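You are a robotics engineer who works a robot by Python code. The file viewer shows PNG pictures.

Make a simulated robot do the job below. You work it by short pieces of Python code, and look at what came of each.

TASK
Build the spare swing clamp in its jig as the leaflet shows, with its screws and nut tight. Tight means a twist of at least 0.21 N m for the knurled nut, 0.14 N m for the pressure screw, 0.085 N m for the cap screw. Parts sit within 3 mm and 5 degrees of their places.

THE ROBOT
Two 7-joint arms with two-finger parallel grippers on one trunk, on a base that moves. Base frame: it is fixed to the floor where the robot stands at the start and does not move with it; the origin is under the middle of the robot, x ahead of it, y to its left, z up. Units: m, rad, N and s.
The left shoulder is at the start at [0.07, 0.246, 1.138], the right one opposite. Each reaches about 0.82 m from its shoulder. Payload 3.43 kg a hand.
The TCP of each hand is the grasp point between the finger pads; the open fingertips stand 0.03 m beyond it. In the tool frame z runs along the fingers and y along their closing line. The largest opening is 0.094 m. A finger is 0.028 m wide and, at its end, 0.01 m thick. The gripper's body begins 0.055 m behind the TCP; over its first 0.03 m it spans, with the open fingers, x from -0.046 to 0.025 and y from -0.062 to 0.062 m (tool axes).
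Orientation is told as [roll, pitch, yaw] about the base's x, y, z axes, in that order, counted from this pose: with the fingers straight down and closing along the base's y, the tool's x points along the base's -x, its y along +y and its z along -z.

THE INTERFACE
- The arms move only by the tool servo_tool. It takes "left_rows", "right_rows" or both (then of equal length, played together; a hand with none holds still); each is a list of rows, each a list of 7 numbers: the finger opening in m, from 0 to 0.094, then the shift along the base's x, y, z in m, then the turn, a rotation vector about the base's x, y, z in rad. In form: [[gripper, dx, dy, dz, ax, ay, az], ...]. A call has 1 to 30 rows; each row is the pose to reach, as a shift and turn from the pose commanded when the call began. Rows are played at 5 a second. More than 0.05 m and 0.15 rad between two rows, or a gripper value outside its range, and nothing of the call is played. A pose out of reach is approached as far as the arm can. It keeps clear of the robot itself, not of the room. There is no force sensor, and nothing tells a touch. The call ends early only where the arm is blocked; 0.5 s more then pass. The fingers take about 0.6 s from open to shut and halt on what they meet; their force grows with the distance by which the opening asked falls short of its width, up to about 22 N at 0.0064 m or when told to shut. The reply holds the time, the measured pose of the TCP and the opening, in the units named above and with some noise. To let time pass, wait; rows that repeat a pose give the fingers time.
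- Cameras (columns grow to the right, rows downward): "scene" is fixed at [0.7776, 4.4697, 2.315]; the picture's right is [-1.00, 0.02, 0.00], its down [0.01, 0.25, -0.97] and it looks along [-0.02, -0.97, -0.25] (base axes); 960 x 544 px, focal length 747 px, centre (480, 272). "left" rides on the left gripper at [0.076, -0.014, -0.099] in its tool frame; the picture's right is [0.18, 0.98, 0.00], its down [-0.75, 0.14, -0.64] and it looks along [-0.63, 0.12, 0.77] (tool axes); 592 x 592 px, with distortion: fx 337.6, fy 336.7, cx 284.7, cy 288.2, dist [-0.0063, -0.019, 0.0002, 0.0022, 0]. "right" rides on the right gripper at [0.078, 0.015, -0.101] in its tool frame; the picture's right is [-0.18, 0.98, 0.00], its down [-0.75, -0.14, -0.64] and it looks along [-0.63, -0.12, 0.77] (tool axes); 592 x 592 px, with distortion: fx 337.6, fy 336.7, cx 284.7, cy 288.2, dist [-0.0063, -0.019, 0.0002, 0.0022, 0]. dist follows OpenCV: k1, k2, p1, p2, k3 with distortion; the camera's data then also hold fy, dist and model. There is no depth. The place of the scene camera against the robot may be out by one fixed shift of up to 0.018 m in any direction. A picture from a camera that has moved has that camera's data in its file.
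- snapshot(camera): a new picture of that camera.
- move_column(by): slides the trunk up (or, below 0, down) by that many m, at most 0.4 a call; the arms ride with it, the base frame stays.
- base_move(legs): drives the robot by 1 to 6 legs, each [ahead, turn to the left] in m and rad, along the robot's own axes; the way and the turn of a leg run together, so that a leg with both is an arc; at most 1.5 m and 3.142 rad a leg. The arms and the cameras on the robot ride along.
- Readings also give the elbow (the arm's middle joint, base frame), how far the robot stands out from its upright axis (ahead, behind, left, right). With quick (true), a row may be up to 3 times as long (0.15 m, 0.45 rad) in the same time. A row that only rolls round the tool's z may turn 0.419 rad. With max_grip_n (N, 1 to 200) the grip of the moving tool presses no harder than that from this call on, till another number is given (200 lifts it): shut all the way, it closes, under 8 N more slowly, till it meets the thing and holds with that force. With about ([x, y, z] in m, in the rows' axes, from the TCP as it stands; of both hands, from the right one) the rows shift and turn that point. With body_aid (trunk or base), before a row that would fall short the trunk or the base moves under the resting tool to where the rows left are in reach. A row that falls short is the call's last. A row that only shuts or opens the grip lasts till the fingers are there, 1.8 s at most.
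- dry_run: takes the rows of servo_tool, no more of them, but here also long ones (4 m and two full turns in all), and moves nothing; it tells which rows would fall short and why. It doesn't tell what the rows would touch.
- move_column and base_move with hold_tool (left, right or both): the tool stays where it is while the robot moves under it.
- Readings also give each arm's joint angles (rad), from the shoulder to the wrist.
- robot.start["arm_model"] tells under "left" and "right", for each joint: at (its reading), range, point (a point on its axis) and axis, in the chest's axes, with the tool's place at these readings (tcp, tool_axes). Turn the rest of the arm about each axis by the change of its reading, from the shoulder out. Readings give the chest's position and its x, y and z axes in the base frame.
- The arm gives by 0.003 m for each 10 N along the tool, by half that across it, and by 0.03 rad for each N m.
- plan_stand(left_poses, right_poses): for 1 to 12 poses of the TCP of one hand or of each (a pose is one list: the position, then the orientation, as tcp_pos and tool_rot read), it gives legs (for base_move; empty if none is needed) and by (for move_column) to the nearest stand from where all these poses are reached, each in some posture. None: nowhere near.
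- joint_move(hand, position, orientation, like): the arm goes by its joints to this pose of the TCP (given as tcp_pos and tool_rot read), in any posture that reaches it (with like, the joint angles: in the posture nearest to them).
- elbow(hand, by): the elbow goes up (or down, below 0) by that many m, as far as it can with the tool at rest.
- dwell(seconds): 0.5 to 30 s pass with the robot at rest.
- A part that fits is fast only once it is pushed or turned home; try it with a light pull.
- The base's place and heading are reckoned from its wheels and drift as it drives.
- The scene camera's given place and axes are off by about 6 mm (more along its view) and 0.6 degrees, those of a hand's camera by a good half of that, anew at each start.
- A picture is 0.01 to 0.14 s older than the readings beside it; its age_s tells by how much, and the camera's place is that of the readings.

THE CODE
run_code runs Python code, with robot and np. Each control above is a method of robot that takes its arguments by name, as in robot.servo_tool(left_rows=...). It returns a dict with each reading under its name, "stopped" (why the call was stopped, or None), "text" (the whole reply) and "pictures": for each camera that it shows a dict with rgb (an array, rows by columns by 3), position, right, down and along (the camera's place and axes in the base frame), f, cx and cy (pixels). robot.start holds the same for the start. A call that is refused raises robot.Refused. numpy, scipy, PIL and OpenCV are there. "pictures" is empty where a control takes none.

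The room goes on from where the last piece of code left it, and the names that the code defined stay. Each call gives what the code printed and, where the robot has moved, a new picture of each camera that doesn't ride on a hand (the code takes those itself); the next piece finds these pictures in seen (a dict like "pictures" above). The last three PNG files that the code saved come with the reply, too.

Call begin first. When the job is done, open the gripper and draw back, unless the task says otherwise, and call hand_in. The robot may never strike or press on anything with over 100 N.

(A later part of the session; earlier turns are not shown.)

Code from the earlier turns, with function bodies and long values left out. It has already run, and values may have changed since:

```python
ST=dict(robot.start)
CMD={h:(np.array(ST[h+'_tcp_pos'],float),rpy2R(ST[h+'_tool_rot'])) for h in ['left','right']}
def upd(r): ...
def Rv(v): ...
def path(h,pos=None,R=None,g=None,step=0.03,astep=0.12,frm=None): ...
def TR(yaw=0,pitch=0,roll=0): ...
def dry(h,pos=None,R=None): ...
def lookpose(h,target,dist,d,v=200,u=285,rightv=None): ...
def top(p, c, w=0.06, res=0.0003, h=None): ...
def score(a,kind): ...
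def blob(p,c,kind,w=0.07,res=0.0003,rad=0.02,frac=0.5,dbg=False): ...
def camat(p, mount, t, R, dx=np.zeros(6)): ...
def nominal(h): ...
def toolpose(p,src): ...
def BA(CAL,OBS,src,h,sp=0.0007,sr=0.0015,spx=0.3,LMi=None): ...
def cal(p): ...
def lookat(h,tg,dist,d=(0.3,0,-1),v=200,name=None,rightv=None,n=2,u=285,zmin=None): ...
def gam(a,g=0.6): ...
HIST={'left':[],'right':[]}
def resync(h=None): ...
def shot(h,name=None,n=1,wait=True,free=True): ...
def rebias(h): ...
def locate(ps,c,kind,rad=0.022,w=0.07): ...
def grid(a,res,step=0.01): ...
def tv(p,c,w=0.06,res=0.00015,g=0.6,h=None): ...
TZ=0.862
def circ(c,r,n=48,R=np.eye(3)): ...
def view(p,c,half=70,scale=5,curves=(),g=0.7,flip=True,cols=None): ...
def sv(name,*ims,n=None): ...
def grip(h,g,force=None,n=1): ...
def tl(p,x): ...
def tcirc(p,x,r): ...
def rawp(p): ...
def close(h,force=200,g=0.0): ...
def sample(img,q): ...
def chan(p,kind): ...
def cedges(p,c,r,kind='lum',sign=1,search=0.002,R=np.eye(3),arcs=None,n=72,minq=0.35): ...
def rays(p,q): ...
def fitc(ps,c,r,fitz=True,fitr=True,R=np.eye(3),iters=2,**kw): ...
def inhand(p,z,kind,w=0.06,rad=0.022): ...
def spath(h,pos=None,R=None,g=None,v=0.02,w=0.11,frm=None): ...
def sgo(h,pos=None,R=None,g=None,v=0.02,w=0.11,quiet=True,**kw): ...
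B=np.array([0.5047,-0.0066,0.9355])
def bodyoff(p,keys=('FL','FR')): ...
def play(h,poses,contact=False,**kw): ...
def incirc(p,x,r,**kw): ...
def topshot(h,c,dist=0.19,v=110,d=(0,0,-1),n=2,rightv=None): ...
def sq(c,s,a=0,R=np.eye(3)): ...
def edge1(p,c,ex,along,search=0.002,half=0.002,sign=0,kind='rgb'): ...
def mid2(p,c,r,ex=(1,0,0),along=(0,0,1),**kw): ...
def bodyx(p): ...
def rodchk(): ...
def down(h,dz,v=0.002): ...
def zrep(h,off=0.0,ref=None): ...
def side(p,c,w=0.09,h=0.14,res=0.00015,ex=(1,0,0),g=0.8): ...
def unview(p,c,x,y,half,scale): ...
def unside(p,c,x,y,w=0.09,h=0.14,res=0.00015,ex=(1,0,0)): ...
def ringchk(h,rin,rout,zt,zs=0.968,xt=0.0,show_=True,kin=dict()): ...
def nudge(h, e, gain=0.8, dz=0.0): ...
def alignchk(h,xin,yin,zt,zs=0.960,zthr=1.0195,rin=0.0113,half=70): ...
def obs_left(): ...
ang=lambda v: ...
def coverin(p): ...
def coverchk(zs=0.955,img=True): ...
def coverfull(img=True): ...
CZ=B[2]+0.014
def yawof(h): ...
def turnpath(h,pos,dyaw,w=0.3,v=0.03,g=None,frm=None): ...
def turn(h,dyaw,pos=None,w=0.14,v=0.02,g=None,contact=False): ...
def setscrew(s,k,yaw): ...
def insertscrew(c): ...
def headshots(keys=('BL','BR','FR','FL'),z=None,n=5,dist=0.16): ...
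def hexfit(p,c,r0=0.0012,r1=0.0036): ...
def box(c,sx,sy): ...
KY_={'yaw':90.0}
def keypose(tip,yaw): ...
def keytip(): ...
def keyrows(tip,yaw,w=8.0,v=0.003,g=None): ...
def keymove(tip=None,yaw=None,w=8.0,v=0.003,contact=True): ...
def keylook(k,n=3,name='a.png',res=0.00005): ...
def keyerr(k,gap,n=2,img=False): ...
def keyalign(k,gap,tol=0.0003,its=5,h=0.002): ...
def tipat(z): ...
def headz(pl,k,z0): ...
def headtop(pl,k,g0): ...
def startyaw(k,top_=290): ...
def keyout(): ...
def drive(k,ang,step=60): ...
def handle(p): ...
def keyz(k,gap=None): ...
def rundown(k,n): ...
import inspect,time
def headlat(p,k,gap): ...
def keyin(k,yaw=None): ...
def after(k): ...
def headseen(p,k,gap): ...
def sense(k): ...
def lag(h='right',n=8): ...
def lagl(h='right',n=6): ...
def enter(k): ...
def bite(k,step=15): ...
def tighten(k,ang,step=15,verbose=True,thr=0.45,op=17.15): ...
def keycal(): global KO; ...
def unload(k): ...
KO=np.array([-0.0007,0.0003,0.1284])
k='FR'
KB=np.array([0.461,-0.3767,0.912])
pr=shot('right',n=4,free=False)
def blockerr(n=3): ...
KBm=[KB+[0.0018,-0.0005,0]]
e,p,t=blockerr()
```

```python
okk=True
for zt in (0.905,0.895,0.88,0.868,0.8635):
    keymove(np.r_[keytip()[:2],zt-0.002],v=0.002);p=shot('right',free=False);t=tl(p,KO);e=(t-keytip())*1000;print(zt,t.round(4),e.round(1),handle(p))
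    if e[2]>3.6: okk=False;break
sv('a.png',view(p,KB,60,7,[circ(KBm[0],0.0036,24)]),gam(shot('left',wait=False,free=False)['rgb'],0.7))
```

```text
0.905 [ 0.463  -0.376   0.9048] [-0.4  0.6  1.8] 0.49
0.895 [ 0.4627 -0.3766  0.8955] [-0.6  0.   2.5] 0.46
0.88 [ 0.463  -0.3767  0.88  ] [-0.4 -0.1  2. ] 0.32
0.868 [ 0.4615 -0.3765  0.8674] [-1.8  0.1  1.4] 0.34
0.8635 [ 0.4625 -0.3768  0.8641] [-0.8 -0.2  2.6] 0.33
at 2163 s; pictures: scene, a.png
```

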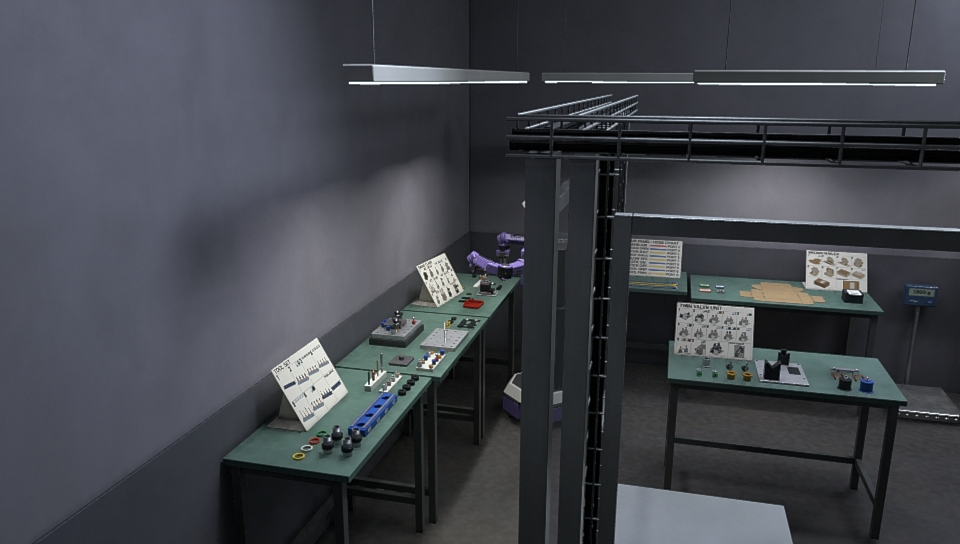

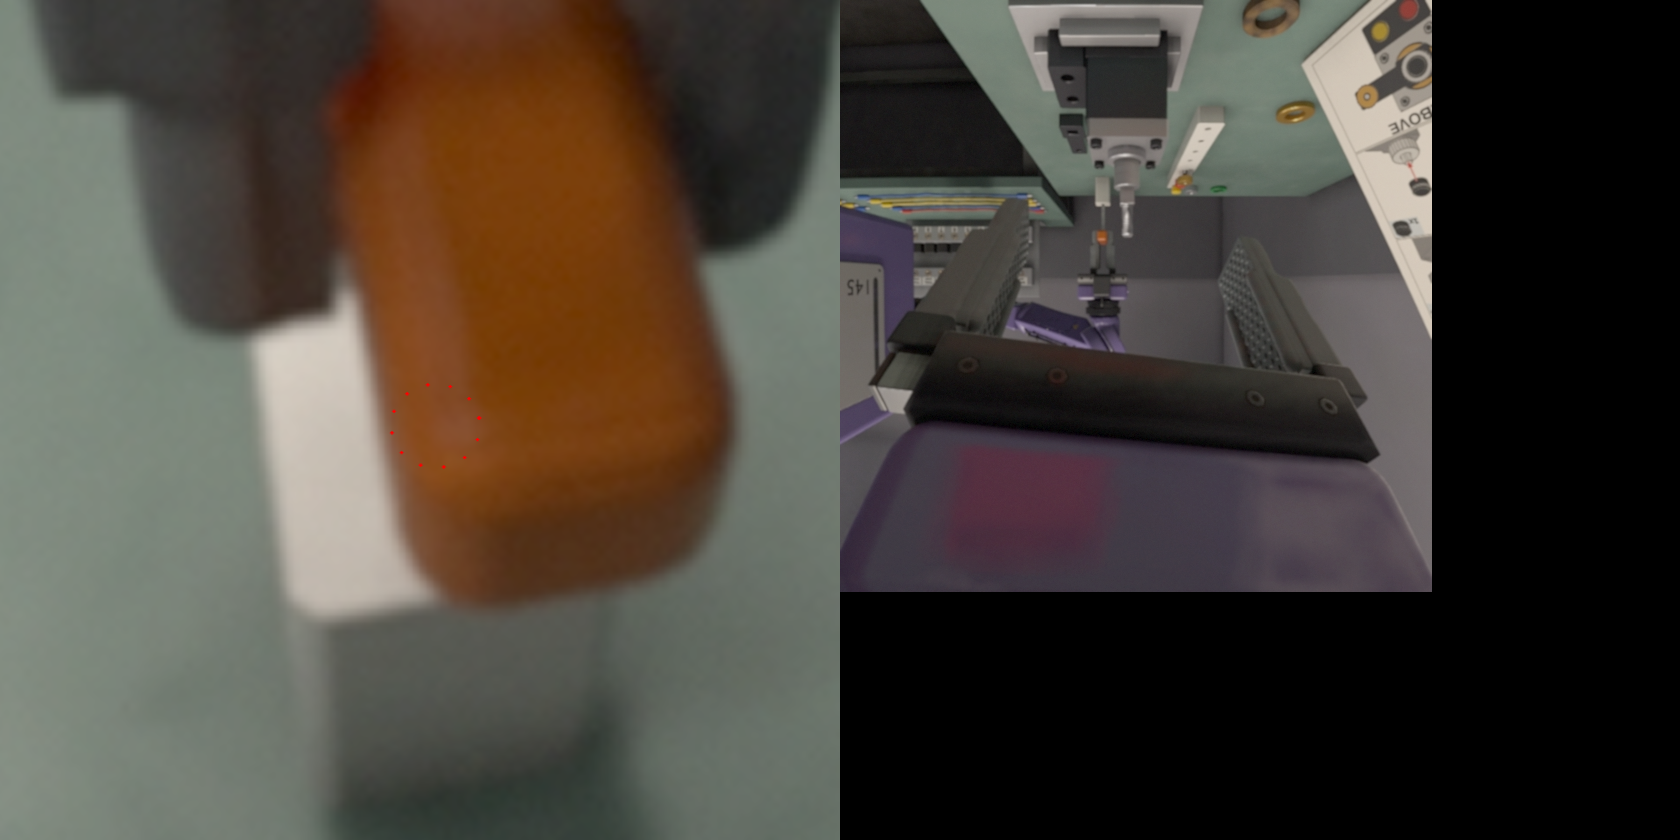

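```python
grip('right',0.022);upd(robot.dwell(seconds=0.5));grip('right',0.05)
sgo('right',CMD['right'][0]+[0,0,0.07],v=0.012)
p=shot('right',n=2);p=shot('right',n=2);rebias('right')
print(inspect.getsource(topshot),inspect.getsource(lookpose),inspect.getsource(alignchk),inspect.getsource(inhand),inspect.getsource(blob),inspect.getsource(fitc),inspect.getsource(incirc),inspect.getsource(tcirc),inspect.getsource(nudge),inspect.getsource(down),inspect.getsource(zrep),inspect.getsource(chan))
sv('a.png',gam(p['rgb'],0.7),view(shot('left',wait=False,n=3,free=False),KB+[0,0,0.03],50,6))
```

```text
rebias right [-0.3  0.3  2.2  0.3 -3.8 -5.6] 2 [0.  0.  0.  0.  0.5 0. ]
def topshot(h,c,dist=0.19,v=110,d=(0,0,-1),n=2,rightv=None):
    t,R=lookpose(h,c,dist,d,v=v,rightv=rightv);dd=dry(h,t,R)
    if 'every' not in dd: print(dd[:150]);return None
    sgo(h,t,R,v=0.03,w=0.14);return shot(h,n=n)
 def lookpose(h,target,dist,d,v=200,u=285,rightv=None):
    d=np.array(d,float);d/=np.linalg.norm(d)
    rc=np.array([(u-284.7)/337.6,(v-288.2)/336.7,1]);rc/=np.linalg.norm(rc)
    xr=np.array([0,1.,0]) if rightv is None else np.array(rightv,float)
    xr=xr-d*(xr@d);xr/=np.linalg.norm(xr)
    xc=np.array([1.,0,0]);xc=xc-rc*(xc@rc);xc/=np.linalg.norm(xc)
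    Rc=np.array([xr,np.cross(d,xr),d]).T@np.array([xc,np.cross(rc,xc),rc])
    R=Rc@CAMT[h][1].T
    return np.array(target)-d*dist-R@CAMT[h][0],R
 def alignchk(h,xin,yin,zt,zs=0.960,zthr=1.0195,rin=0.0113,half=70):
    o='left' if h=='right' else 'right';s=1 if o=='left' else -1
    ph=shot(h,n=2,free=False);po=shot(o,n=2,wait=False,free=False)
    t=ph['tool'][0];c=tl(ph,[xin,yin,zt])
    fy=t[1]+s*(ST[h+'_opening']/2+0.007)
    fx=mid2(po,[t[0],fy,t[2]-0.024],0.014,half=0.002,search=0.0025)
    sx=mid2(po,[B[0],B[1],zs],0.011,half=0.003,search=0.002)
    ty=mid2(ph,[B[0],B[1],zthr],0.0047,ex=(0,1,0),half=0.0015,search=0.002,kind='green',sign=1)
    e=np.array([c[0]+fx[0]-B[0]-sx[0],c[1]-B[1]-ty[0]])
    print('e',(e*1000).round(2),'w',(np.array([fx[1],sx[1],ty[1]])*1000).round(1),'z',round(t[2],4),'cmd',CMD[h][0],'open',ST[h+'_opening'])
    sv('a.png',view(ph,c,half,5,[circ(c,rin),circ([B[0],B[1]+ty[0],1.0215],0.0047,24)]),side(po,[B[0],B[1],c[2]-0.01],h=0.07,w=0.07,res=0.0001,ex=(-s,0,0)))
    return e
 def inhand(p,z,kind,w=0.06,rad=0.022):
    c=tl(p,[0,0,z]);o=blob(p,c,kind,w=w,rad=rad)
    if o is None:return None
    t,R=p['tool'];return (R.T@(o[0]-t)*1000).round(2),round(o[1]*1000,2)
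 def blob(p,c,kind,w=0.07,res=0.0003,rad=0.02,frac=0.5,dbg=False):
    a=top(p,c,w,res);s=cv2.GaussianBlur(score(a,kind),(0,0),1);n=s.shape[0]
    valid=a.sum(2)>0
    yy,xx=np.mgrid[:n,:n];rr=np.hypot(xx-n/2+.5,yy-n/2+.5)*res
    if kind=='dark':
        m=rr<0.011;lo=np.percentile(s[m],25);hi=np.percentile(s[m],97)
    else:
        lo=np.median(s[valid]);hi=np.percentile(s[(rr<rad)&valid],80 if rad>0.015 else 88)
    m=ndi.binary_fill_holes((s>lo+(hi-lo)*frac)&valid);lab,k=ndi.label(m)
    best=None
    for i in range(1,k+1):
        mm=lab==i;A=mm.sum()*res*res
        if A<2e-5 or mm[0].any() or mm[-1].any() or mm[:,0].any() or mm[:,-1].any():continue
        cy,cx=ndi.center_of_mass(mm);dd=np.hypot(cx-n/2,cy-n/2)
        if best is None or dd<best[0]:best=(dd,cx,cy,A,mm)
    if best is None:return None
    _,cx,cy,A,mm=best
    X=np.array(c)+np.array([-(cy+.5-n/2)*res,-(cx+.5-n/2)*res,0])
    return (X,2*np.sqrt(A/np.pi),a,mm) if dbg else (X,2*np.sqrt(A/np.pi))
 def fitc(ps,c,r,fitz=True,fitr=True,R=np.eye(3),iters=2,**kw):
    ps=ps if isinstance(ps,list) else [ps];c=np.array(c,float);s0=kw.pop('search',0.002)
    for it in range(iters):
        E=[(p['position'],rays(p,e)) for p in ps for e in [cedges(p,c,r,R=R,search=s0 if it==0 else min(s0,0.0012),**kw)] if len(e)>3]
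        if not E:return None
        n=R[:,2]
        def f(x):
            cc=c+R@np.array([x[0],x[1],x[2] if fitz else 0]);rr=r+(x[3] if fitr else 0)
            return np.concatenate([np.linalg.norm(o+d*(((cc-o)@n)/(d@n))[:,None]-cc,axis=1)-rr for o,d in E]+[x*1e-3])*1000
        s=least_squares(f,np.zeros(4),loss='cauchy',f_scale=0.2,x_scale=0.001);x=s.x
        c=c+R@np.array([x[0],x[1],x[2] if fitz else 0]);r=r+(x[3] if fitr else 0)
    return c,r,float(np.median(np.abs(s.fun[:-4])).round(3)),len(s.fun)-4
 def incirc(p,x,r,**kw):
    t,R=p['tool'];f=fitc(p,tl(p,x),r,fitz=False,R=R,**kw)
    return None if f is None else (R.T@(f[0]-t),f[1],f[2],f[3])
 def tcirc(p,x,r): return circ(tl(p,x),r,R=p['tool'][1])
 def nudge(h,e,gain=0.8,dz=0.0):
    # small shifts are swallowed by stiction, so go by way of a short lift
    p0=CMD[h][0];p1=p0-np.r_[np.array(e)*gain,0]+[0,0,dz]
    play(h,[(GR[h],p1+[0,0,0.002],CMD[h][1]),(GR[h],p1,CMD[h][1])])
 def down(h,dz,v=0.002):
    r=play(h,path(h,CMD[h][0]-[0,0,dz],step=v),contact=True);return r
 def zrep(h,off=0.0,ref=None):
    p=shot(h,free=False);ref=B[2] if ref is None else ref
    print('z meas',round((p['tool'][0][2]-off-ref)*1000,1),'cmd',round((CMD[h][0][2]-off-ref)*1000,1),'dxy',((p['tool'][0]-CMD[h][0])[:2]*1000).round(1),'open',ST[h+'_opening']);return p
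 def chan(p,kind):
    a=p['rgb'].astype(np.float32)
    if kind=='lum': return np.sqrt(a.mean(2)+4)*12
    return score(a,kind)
at 2168 s; pictures: scene, a.png
```

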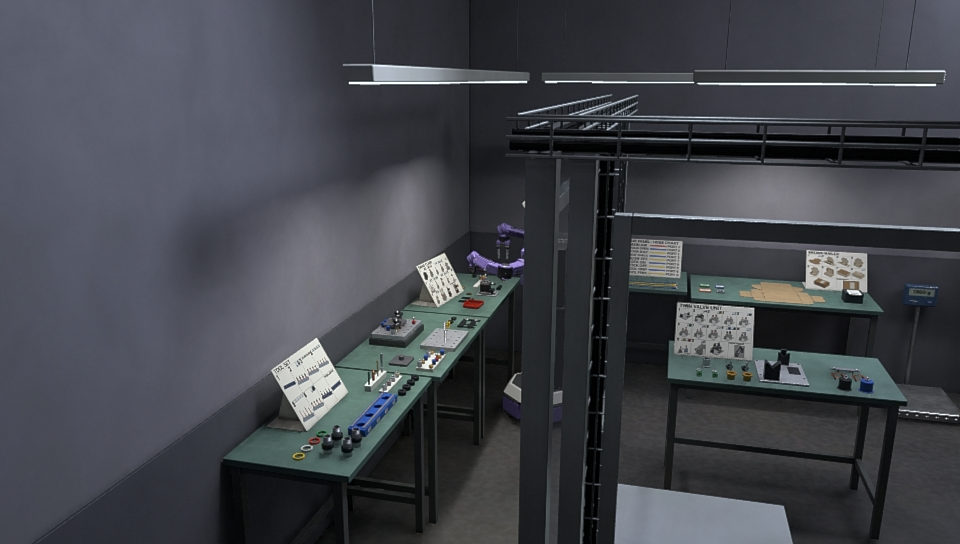

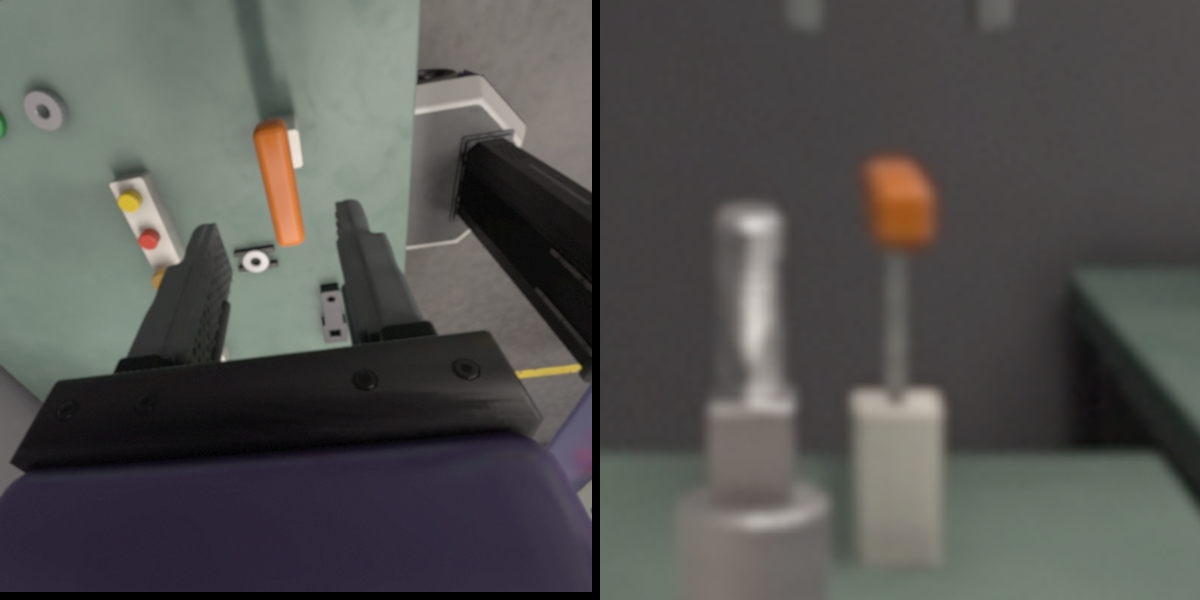

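```python
CMD['right']=(CMD['right'][0],CMD['right'][1]@Rv(-np.array([0.3,-3.8,-5.6])*1e-3));HIST['right']=[]
G0=np.array([0.705,-0.435,TZ+0.006])
print(dry('right',np.r_[G0[:2],TZ+0.031],TR(0))[:200])
sgo('right',[0.62,-0.40,1.07],TR(45),v=0.025);sgo('right',np.r_[G0[:2],1.03],TR(0),g=0.06,v=0.025)
p1=shot('right',n=3)
sgo('right',np.r_[G0[:2],0.94],v=0.02);p2=shot('right',n=3)
for p in (p1,p2):
    print(blob(p,G0,'green'))
sv('a.png',gam(p1['rgb'],0.7),view(p2,G0,70,5,[circ(G0,0.017),circ(G0,0.01125)]),tv(p2,G0,0.06,0.0001))
```

```text
every row is in reach
(array([ 0.7043, -0.4351,  0.868 ]), np.float64(0.03402526297975287))
(array([ 0.7035, -0.4354,  0.868 ]), np.float64(0.033932521054217325))
at 2175 s; pictures: scene
```

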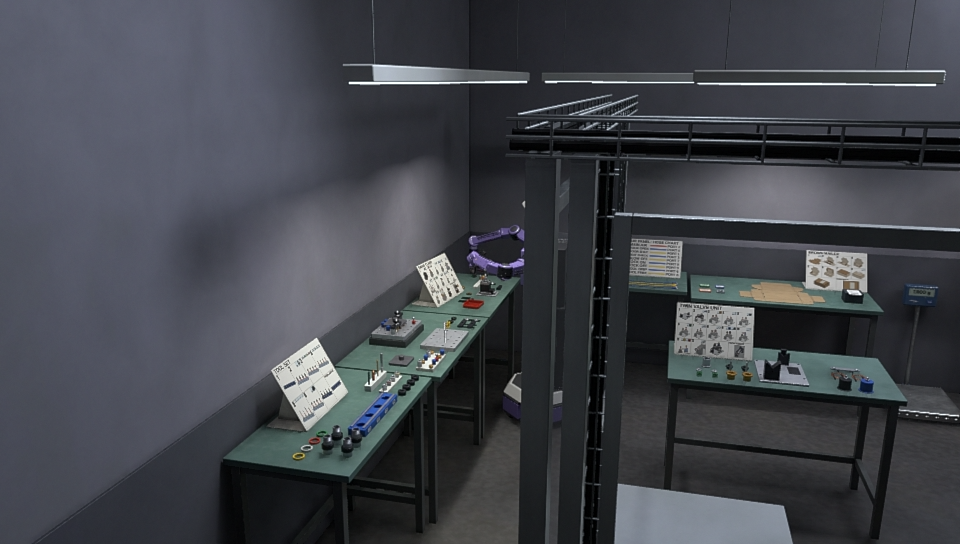

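```python
import os
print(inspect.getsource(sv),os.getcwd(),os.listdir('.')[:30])
sv('g.png',gam(p1['rgb'],0.7),view(p2,G0,70,5,[circ(G0,0.017),circ(G0,0.01125)]),tv(p2,G0,0.06,0.0001))
```

```text
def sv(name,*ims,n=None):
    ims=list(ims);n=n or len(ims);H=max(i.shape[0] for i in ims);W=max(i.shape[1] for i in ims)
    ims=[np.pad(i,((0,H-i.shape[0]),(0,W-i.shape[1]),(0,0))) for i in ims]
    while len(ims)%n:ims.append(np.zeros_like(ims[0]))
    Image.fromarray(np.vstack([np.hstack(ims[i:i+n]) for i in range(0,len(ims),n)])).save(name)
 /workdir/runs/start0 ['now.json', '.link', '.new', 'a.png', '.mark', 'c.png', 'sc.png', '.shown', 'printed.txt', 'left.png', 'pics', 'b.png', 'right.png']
at 2175 s; pictures: none, as the robot has not moved
```

View /workdir/runs/start0/g.png

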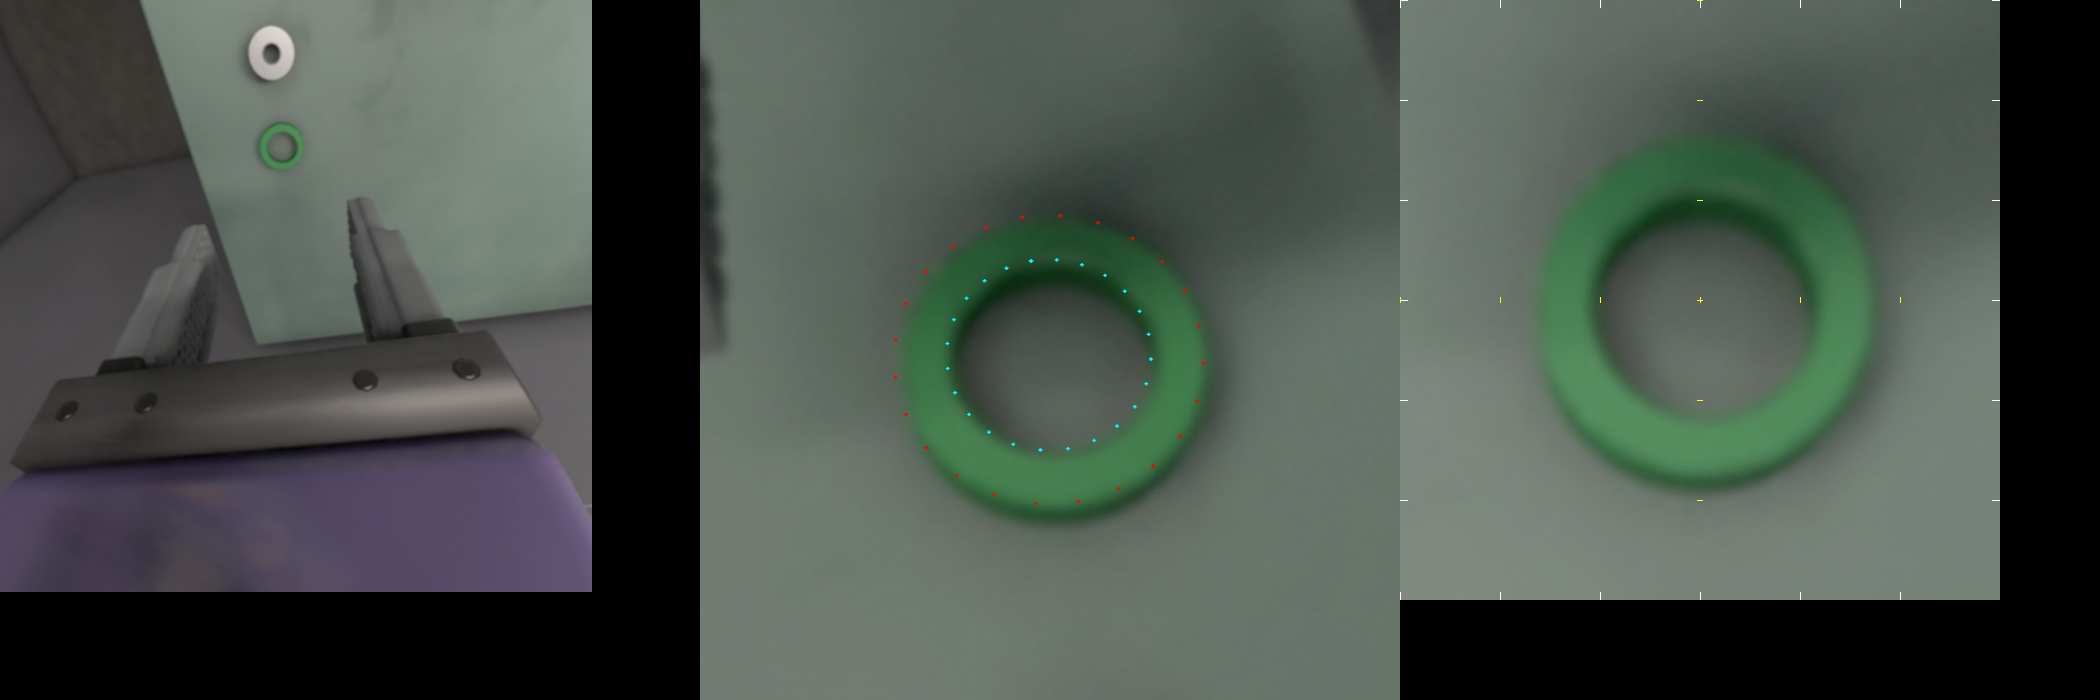

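```python
def pick(h,c,z,g,yaw=0,zup=0.012):
    sgo(h,np.r_[c[:2],z+0.012],TR(yaw),g=g,v=0.012)
    p=shot(h,free=False);e=p['tool'][0]-CMD[h][0];print('err above',(e*1000).round(1))
    play(h,path(h,np.r_[c[:2],z]-np.r_[0,0,np.clip(e[2],-0.001,0.002)],step=0.002),contact=True)
    p=shot(h,n=2,free=False);print('at',p['tool'][0].round(4),'tips above bench',round((p['tool'][0][2]-0.03-TZ)*1000,1));return p
G1=np.array([0.7044,-0.4358,TZ+0.005])
p=pick('right',G1,TZ+0.031,0.05)
print(inhand(p,p['tool'][0][2]-G1[2],'green'))
print(close('right'))
play('right',path('right',CMD['right'][0]+[0,0,0.012],step=0.002));q=shot('right',n=3,free=False)
print(ST['right_opening'],inhand(q,0.026,'green'),incirc(q,[0,0,0.026],0.01125,kind='green',sign=0))
sv('a.png',view(p,G1,80,5),view(q,tl(q,[0,0,0.026]),80,5,[tcirc(q,[0,0,0.026],0.01125),tcirc(q,[0,0,0.026],0.017)]))
```

```text
err above [-0.1 -0.9 -0.8]
at [ 0.7041 -0.4369  0.894 ] tips above bench 2.0
(array([ 0.37,  1.4 , 27.03]), np.float64(34.99))
0.0329
0.0329 (array([ 2.92, -2.65, 26.  ]), np.float64(25.48)) (array([-0.0008,  0.0002,  0.026 ]), np.float64(0.010871921305640733), 0.081, 35)
at 2183 s; pictures: scene, a.png
```

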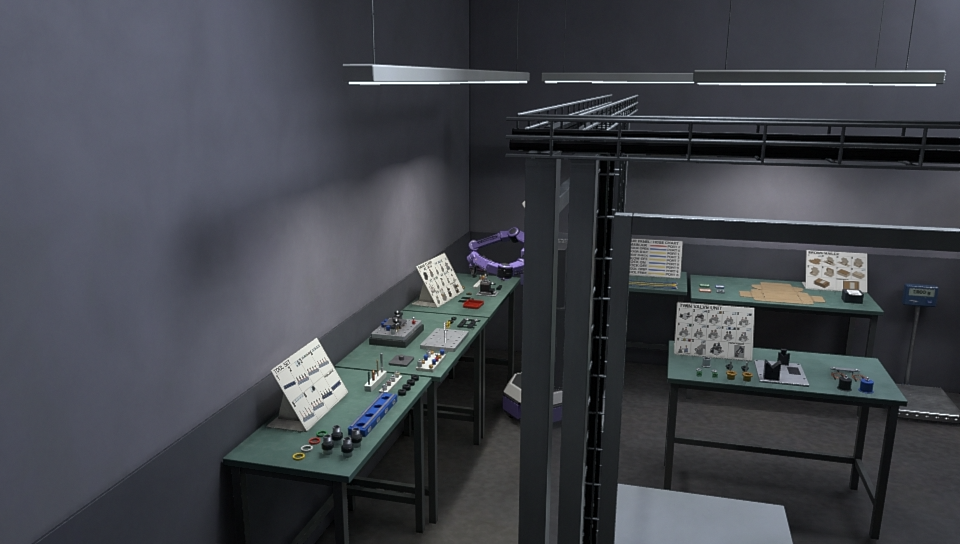

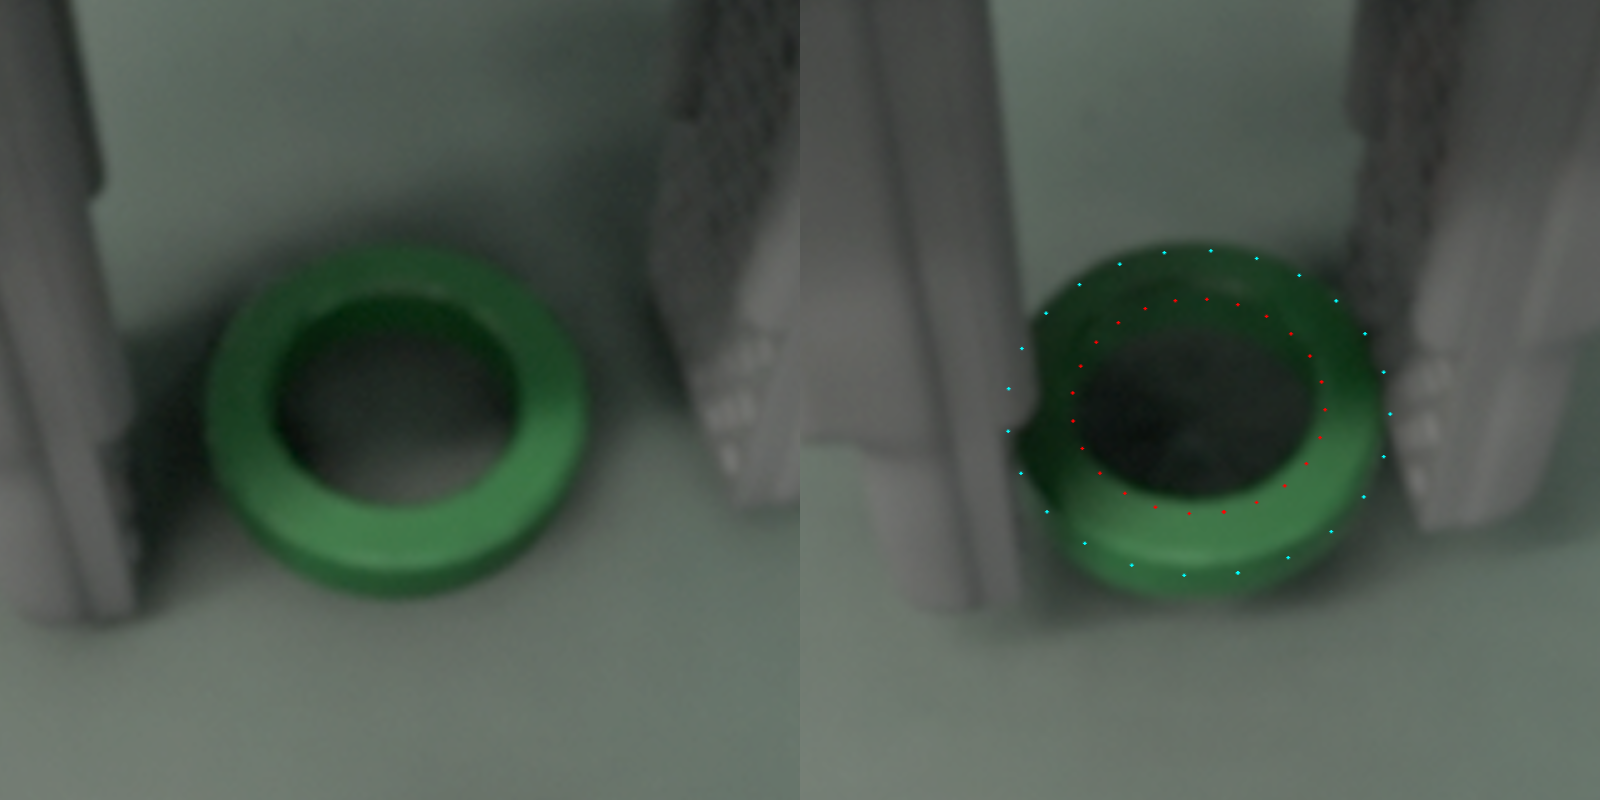

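```python
sgo('right',np.r_[CMD['right'][0][:2],1.067],v=0.012)
sgo('right',[0.60,-0.15,1.067],v=0.02);sgo('right',np.r_[B[:2],1.067],v=0.015)
q=shot('right',n=4);pl=shot('left',n=5,wait=False,free=False)
print(ST['right_opening'],incirc(q,[-0.001,0,0.027],0.011,kind='green',sign=0))
c=tl(q,[-0.001,0,0.027])
sv('a.png',view(q,c,70,6,[tcirc(q,[-0.001,0,0.027],0.011),tcirc(q,[-0.001,0,0.027],0.0168)]),side(pl,np.r_[B[:2],1.0],h=0.11,w=0.07,res=0.00012,ex=(-1,0,0)))
```

```text
0.0329 (array([-0.0017,  0.0001,  0.027 ]), np.float64(0.011824510283501925), 0.217, 45)
at 2195 s; pictures: scene, a.png
```

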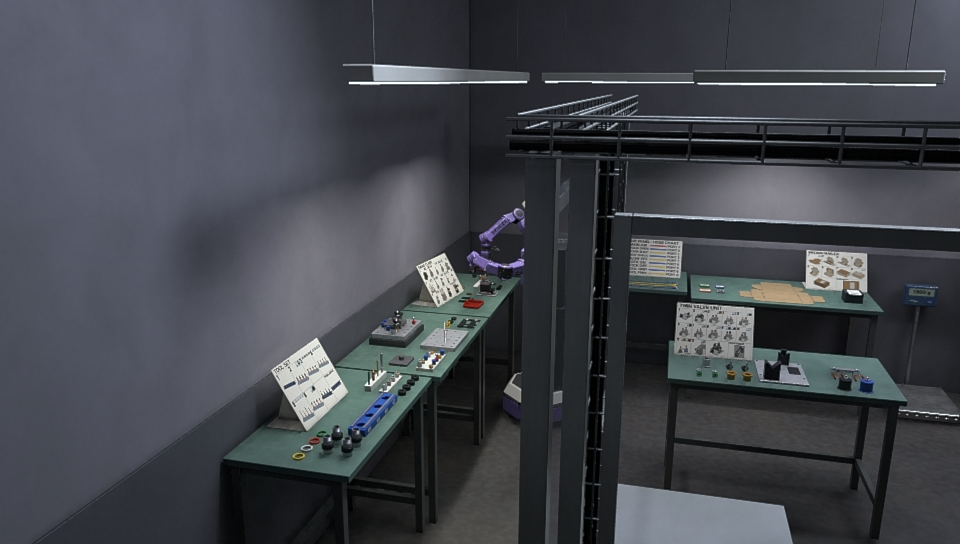

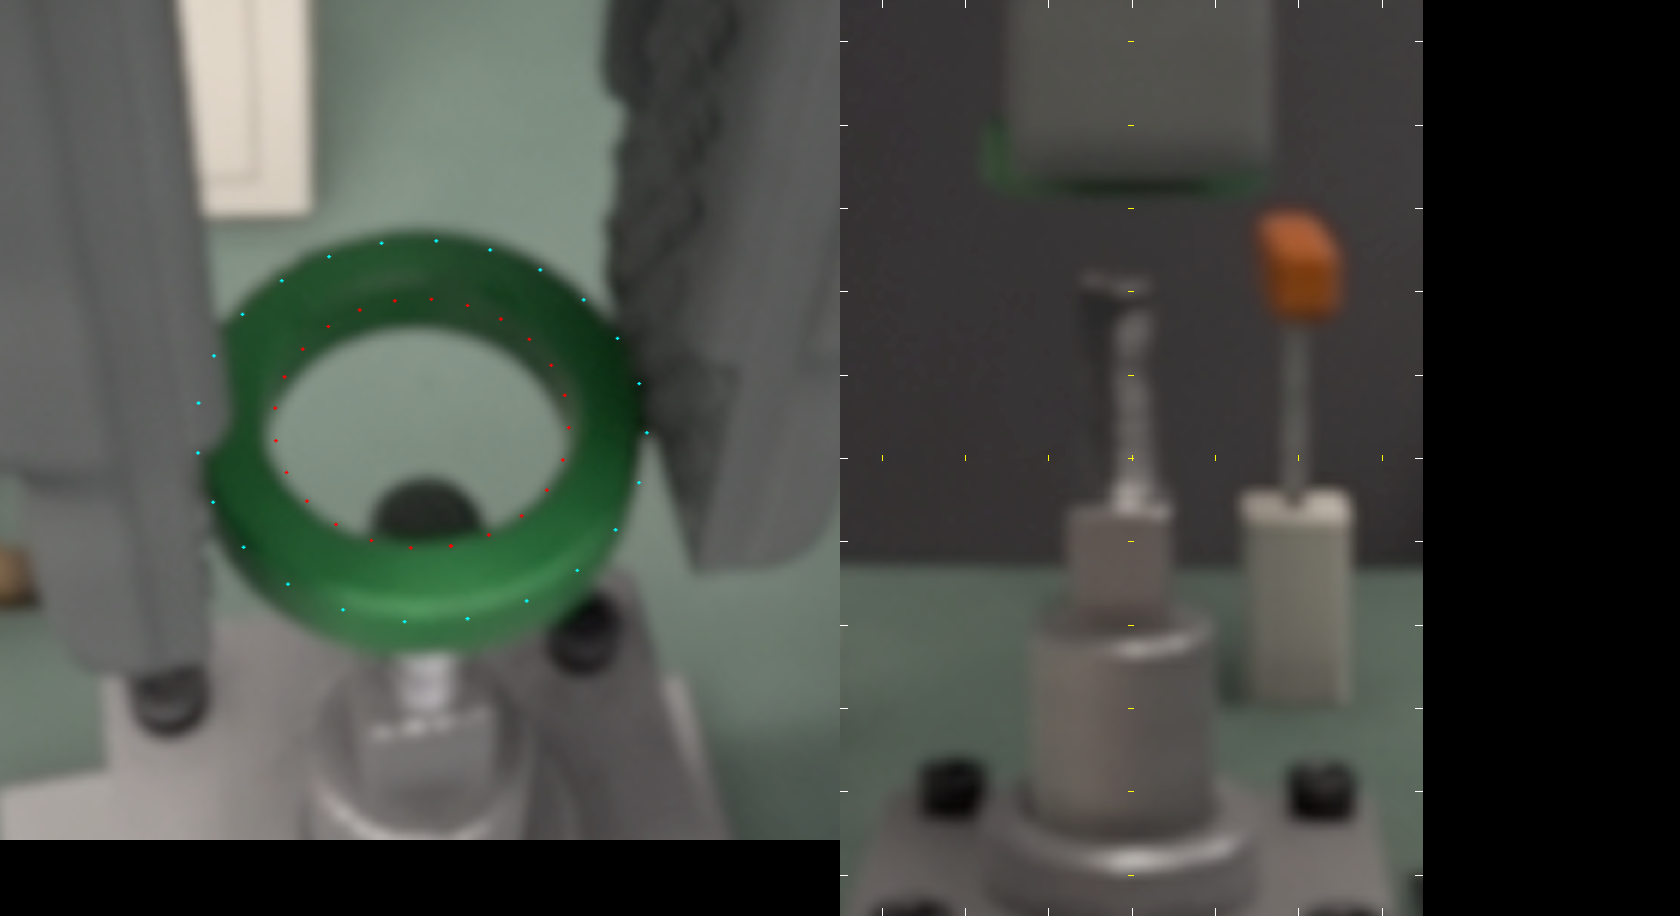

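```python
play('right',path('right',np.r_[CMD['right'][0][:2],1.017],step=0.003))
def ringchk(xin,zt,rin,rout,kind='green',half=70):
    q=shot('right',n=4,free=False);pl=shot('left',n=5,wait=False,free=False);c=tl(q,[xin[0],xin[1],zt])
    ty=mid2(q,[B[0],B[1],1.0195],0.0047,ex=(0,1,0),half=0.0015,search=0.002,kind='green',sign=1)
    sx=mid2(pl,[B[0],B[1],0.966],0.011,half=0.002,search=0.002)
    print('ring-B',((c-B)*1000).round(2),'thread y',np.round(np.array(ty)*1000,2),'shaft x',np.round(np.array(sx)*1000,2),'open',ST['right_opening'],'z',q['tool'][0][2].round(4),'cmd',CMD['right'][0].round(4))
    sv('a.png',view(q,c,half,6,[circ(c,rin),circ([B[0]+sx[0],B[1]+ty[0],0.9805],0.011),circ([B[0]+sx[0],B[1]+ty[0],1.0215],0.0047,24)]),side(pl,np.r_[B[:2],c[2]-0.008],h=0.06,w=0.07,res=0.00008,ex=(-1,0,0)))
    return q,pl
q,pl=ringchk((-0.0017,0.0001),0.027,0.0117,0.0168)
```

```text
ring-B [ 1.44 -0.32 54.49] thread y [-0.99  9.37] shaft x [ 1.13 21.86] open 0.0329 z 1.017 cmd [ 0.5047 -0.0066  1.017 ]
at 2200 s; pictures: scene, a.png
```

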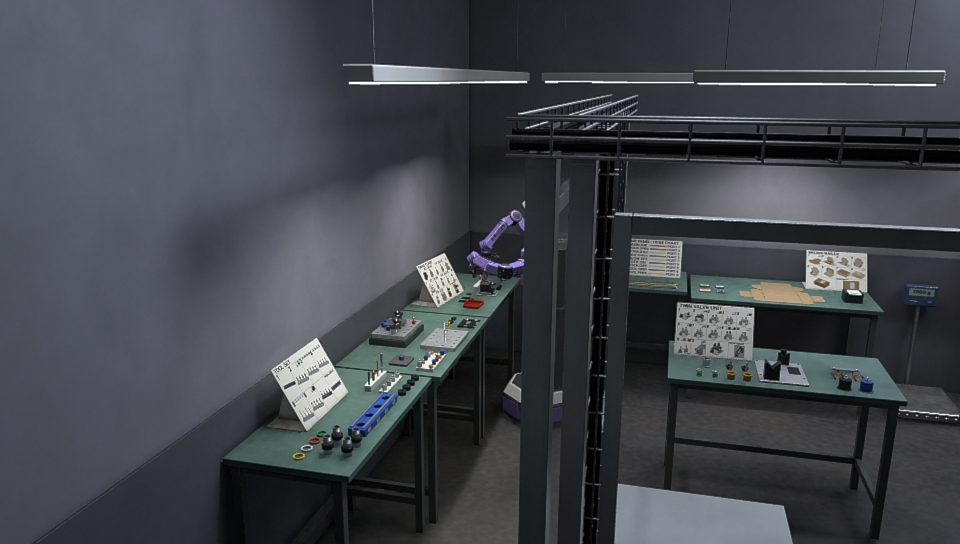

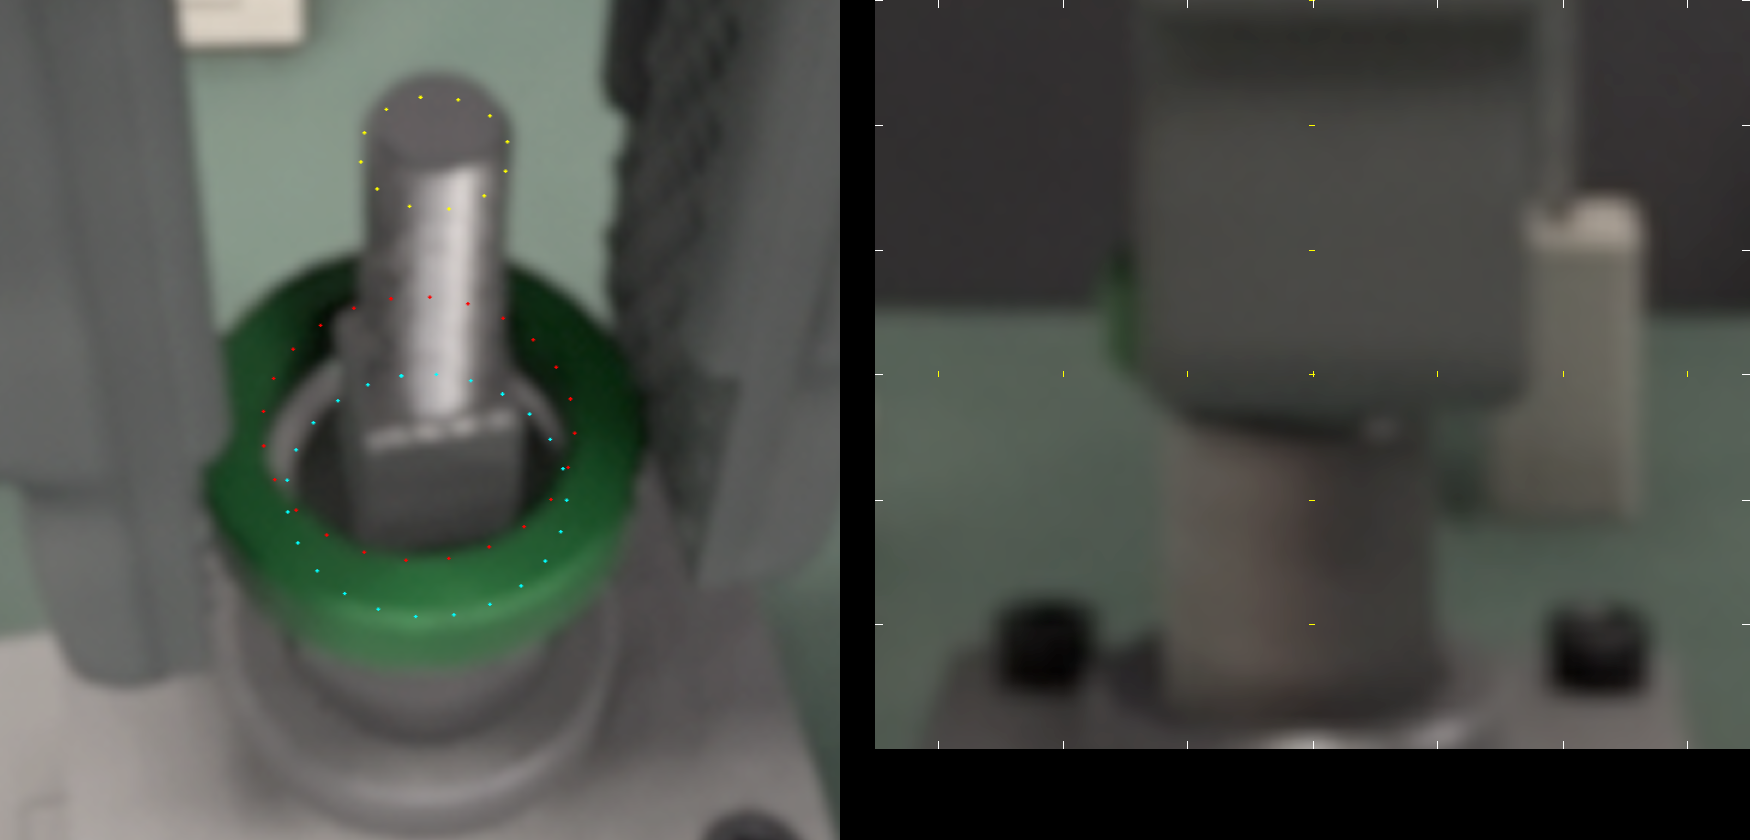

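```python
nudge('right',(-0.0009,0.0007),gain=1.0)
q,pl=ringchk((-0.0017,0.0001),0.027,0.0117,0.0168)
os.replace('a.png','b.png')
down('right',0.010,v=0.001);p=zrep('right',0.032,0.9565)
q,pl=ringchk((-0.0017,0.0001),0.027,0.0117,0.0168)
```

```text
ring-B [ 2.72 -0.3  54.85] thread y [-0.44  9.46] shaft x [ 1.13 21.75] open 0.0329 z 1.0173 cmd [ 0.5056 -0.0073  1.017 ]
z meas 18.0 cmd 18.5 dxy [-0.1 -0. ] open 0.0329
ring-B [ 2.43 -0.56 44.02] thread y [-0.56  9.45] shaft x [ 0.43 19.97] open 0.0329 z 1.0065 cmd [ 0.5056 -0.0073  1.007 ]
at 2204 s; pictures: scene, b.png, a.png
```

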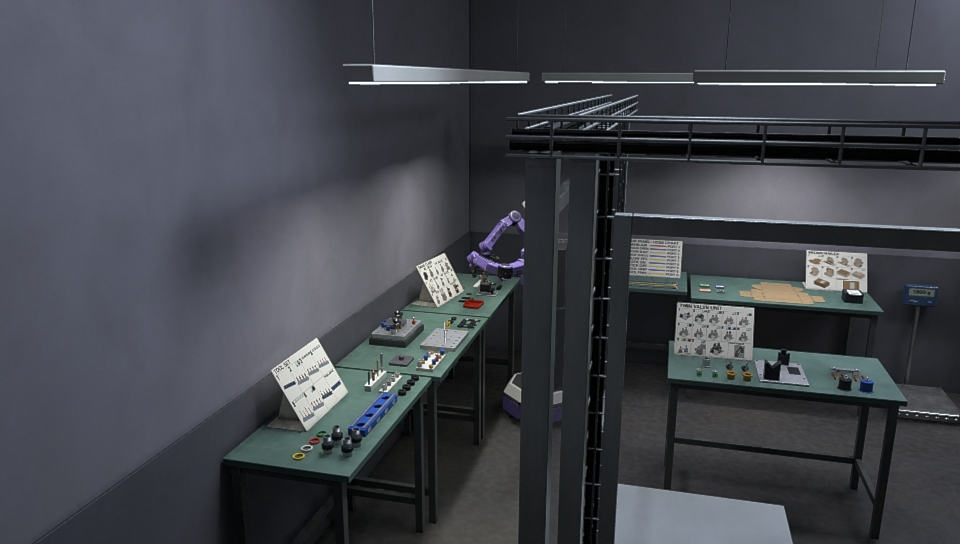

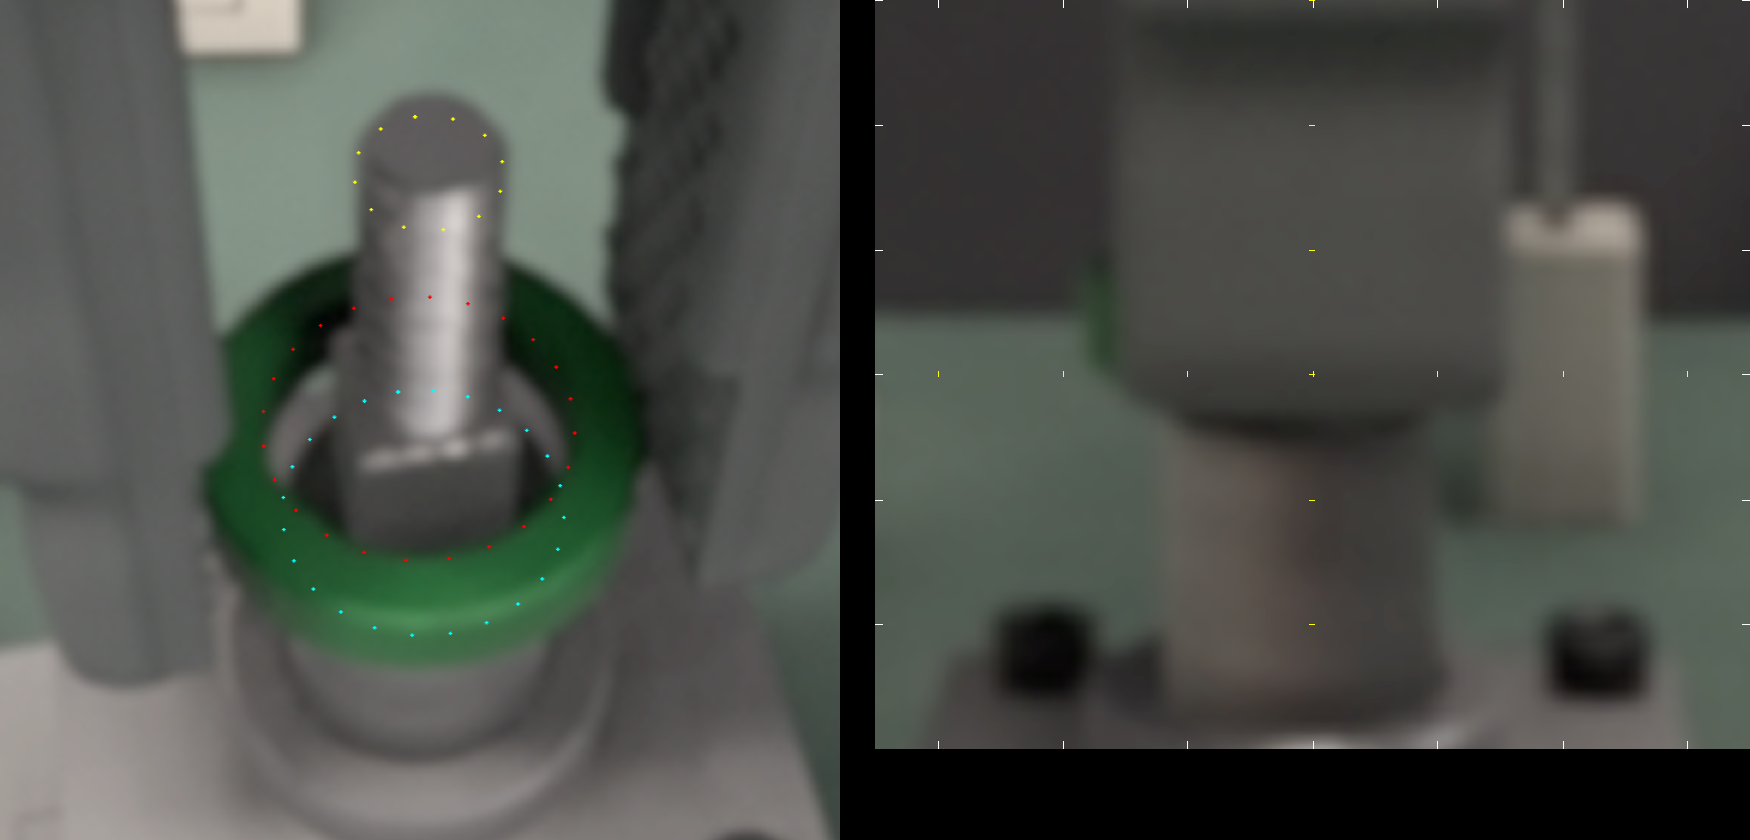

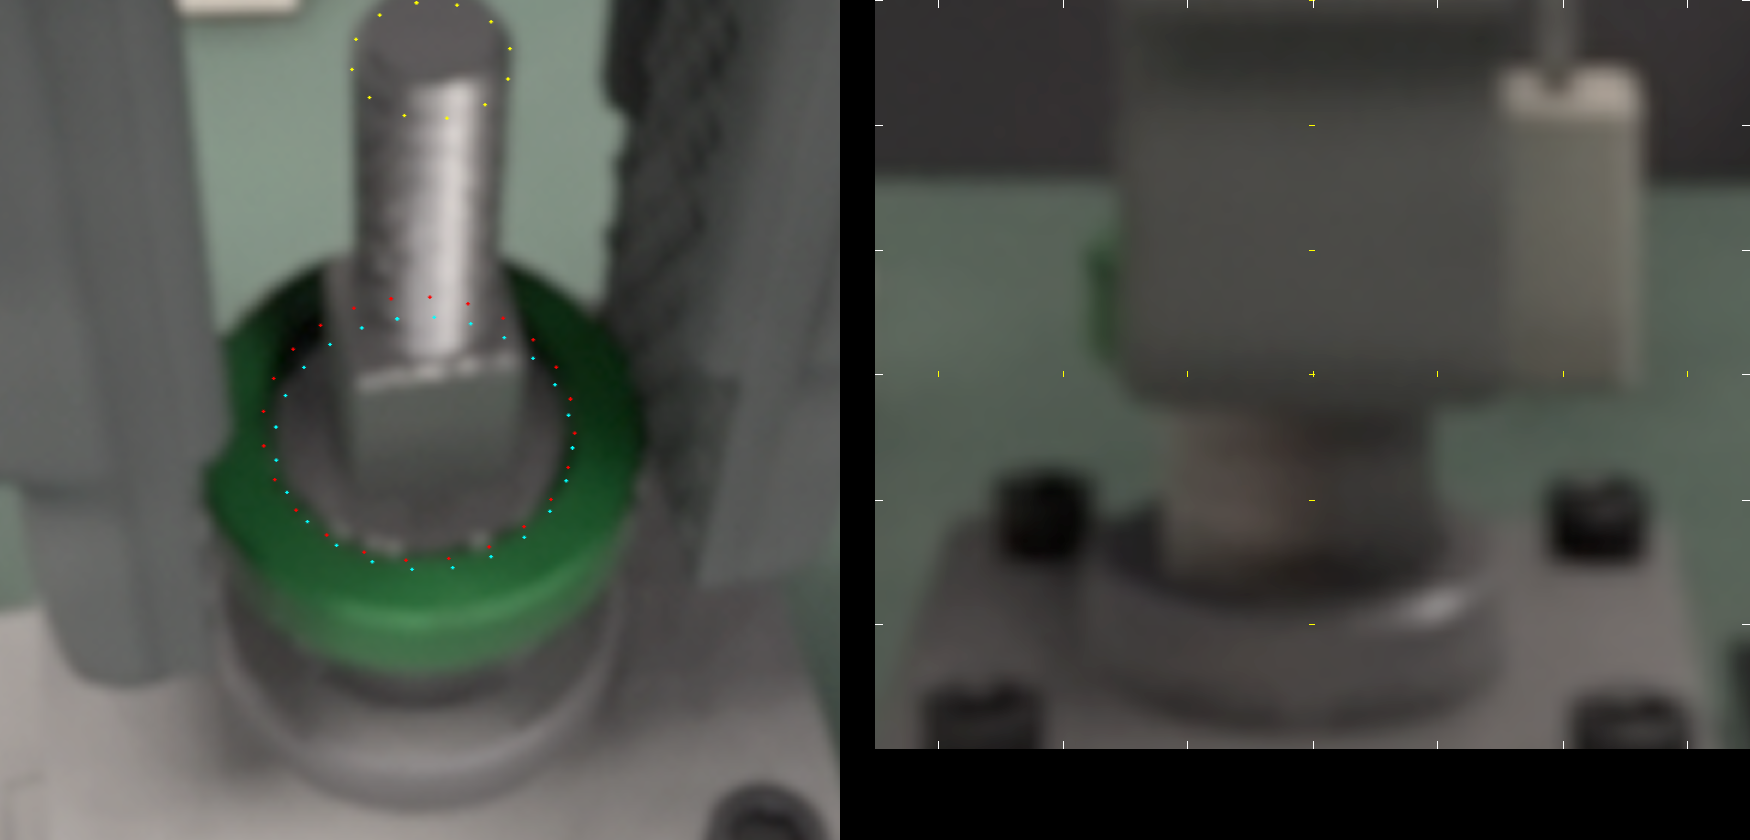

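```python
down('right',0.015,v=0.0015);p=zrep('right',0.032,0.9565)
down('right',0.003,v=0.001);p=zrep('right',0.032,0.9565)
down('right',0.002,v=0.001);p=zrep('right',0.032,0.9565)
q,pl=ringchk((-0.0017,0.0001),0.027,0.0117,0.0168)
```

```text
z meas 4.2 cmd 3.5 dxy [-0.2 -0. ] open 0.0329
z meas 2.2 cmd 0.5 dxy [ 0.7 -0.1] open 0.0329
z meas 2.1 cmd -1.5 dxy [0.6 0. ] open 0.0329
ring-B [ 3.23 -0.55 28.1 ] thread y [-0.29  9.41] shaft x [-0.51 25.86] open 0.0329 z 0.9906 cmd [ 0.5056 -0.0073  0.987 ]
at 2210 s; pictures: scene, a.png
```

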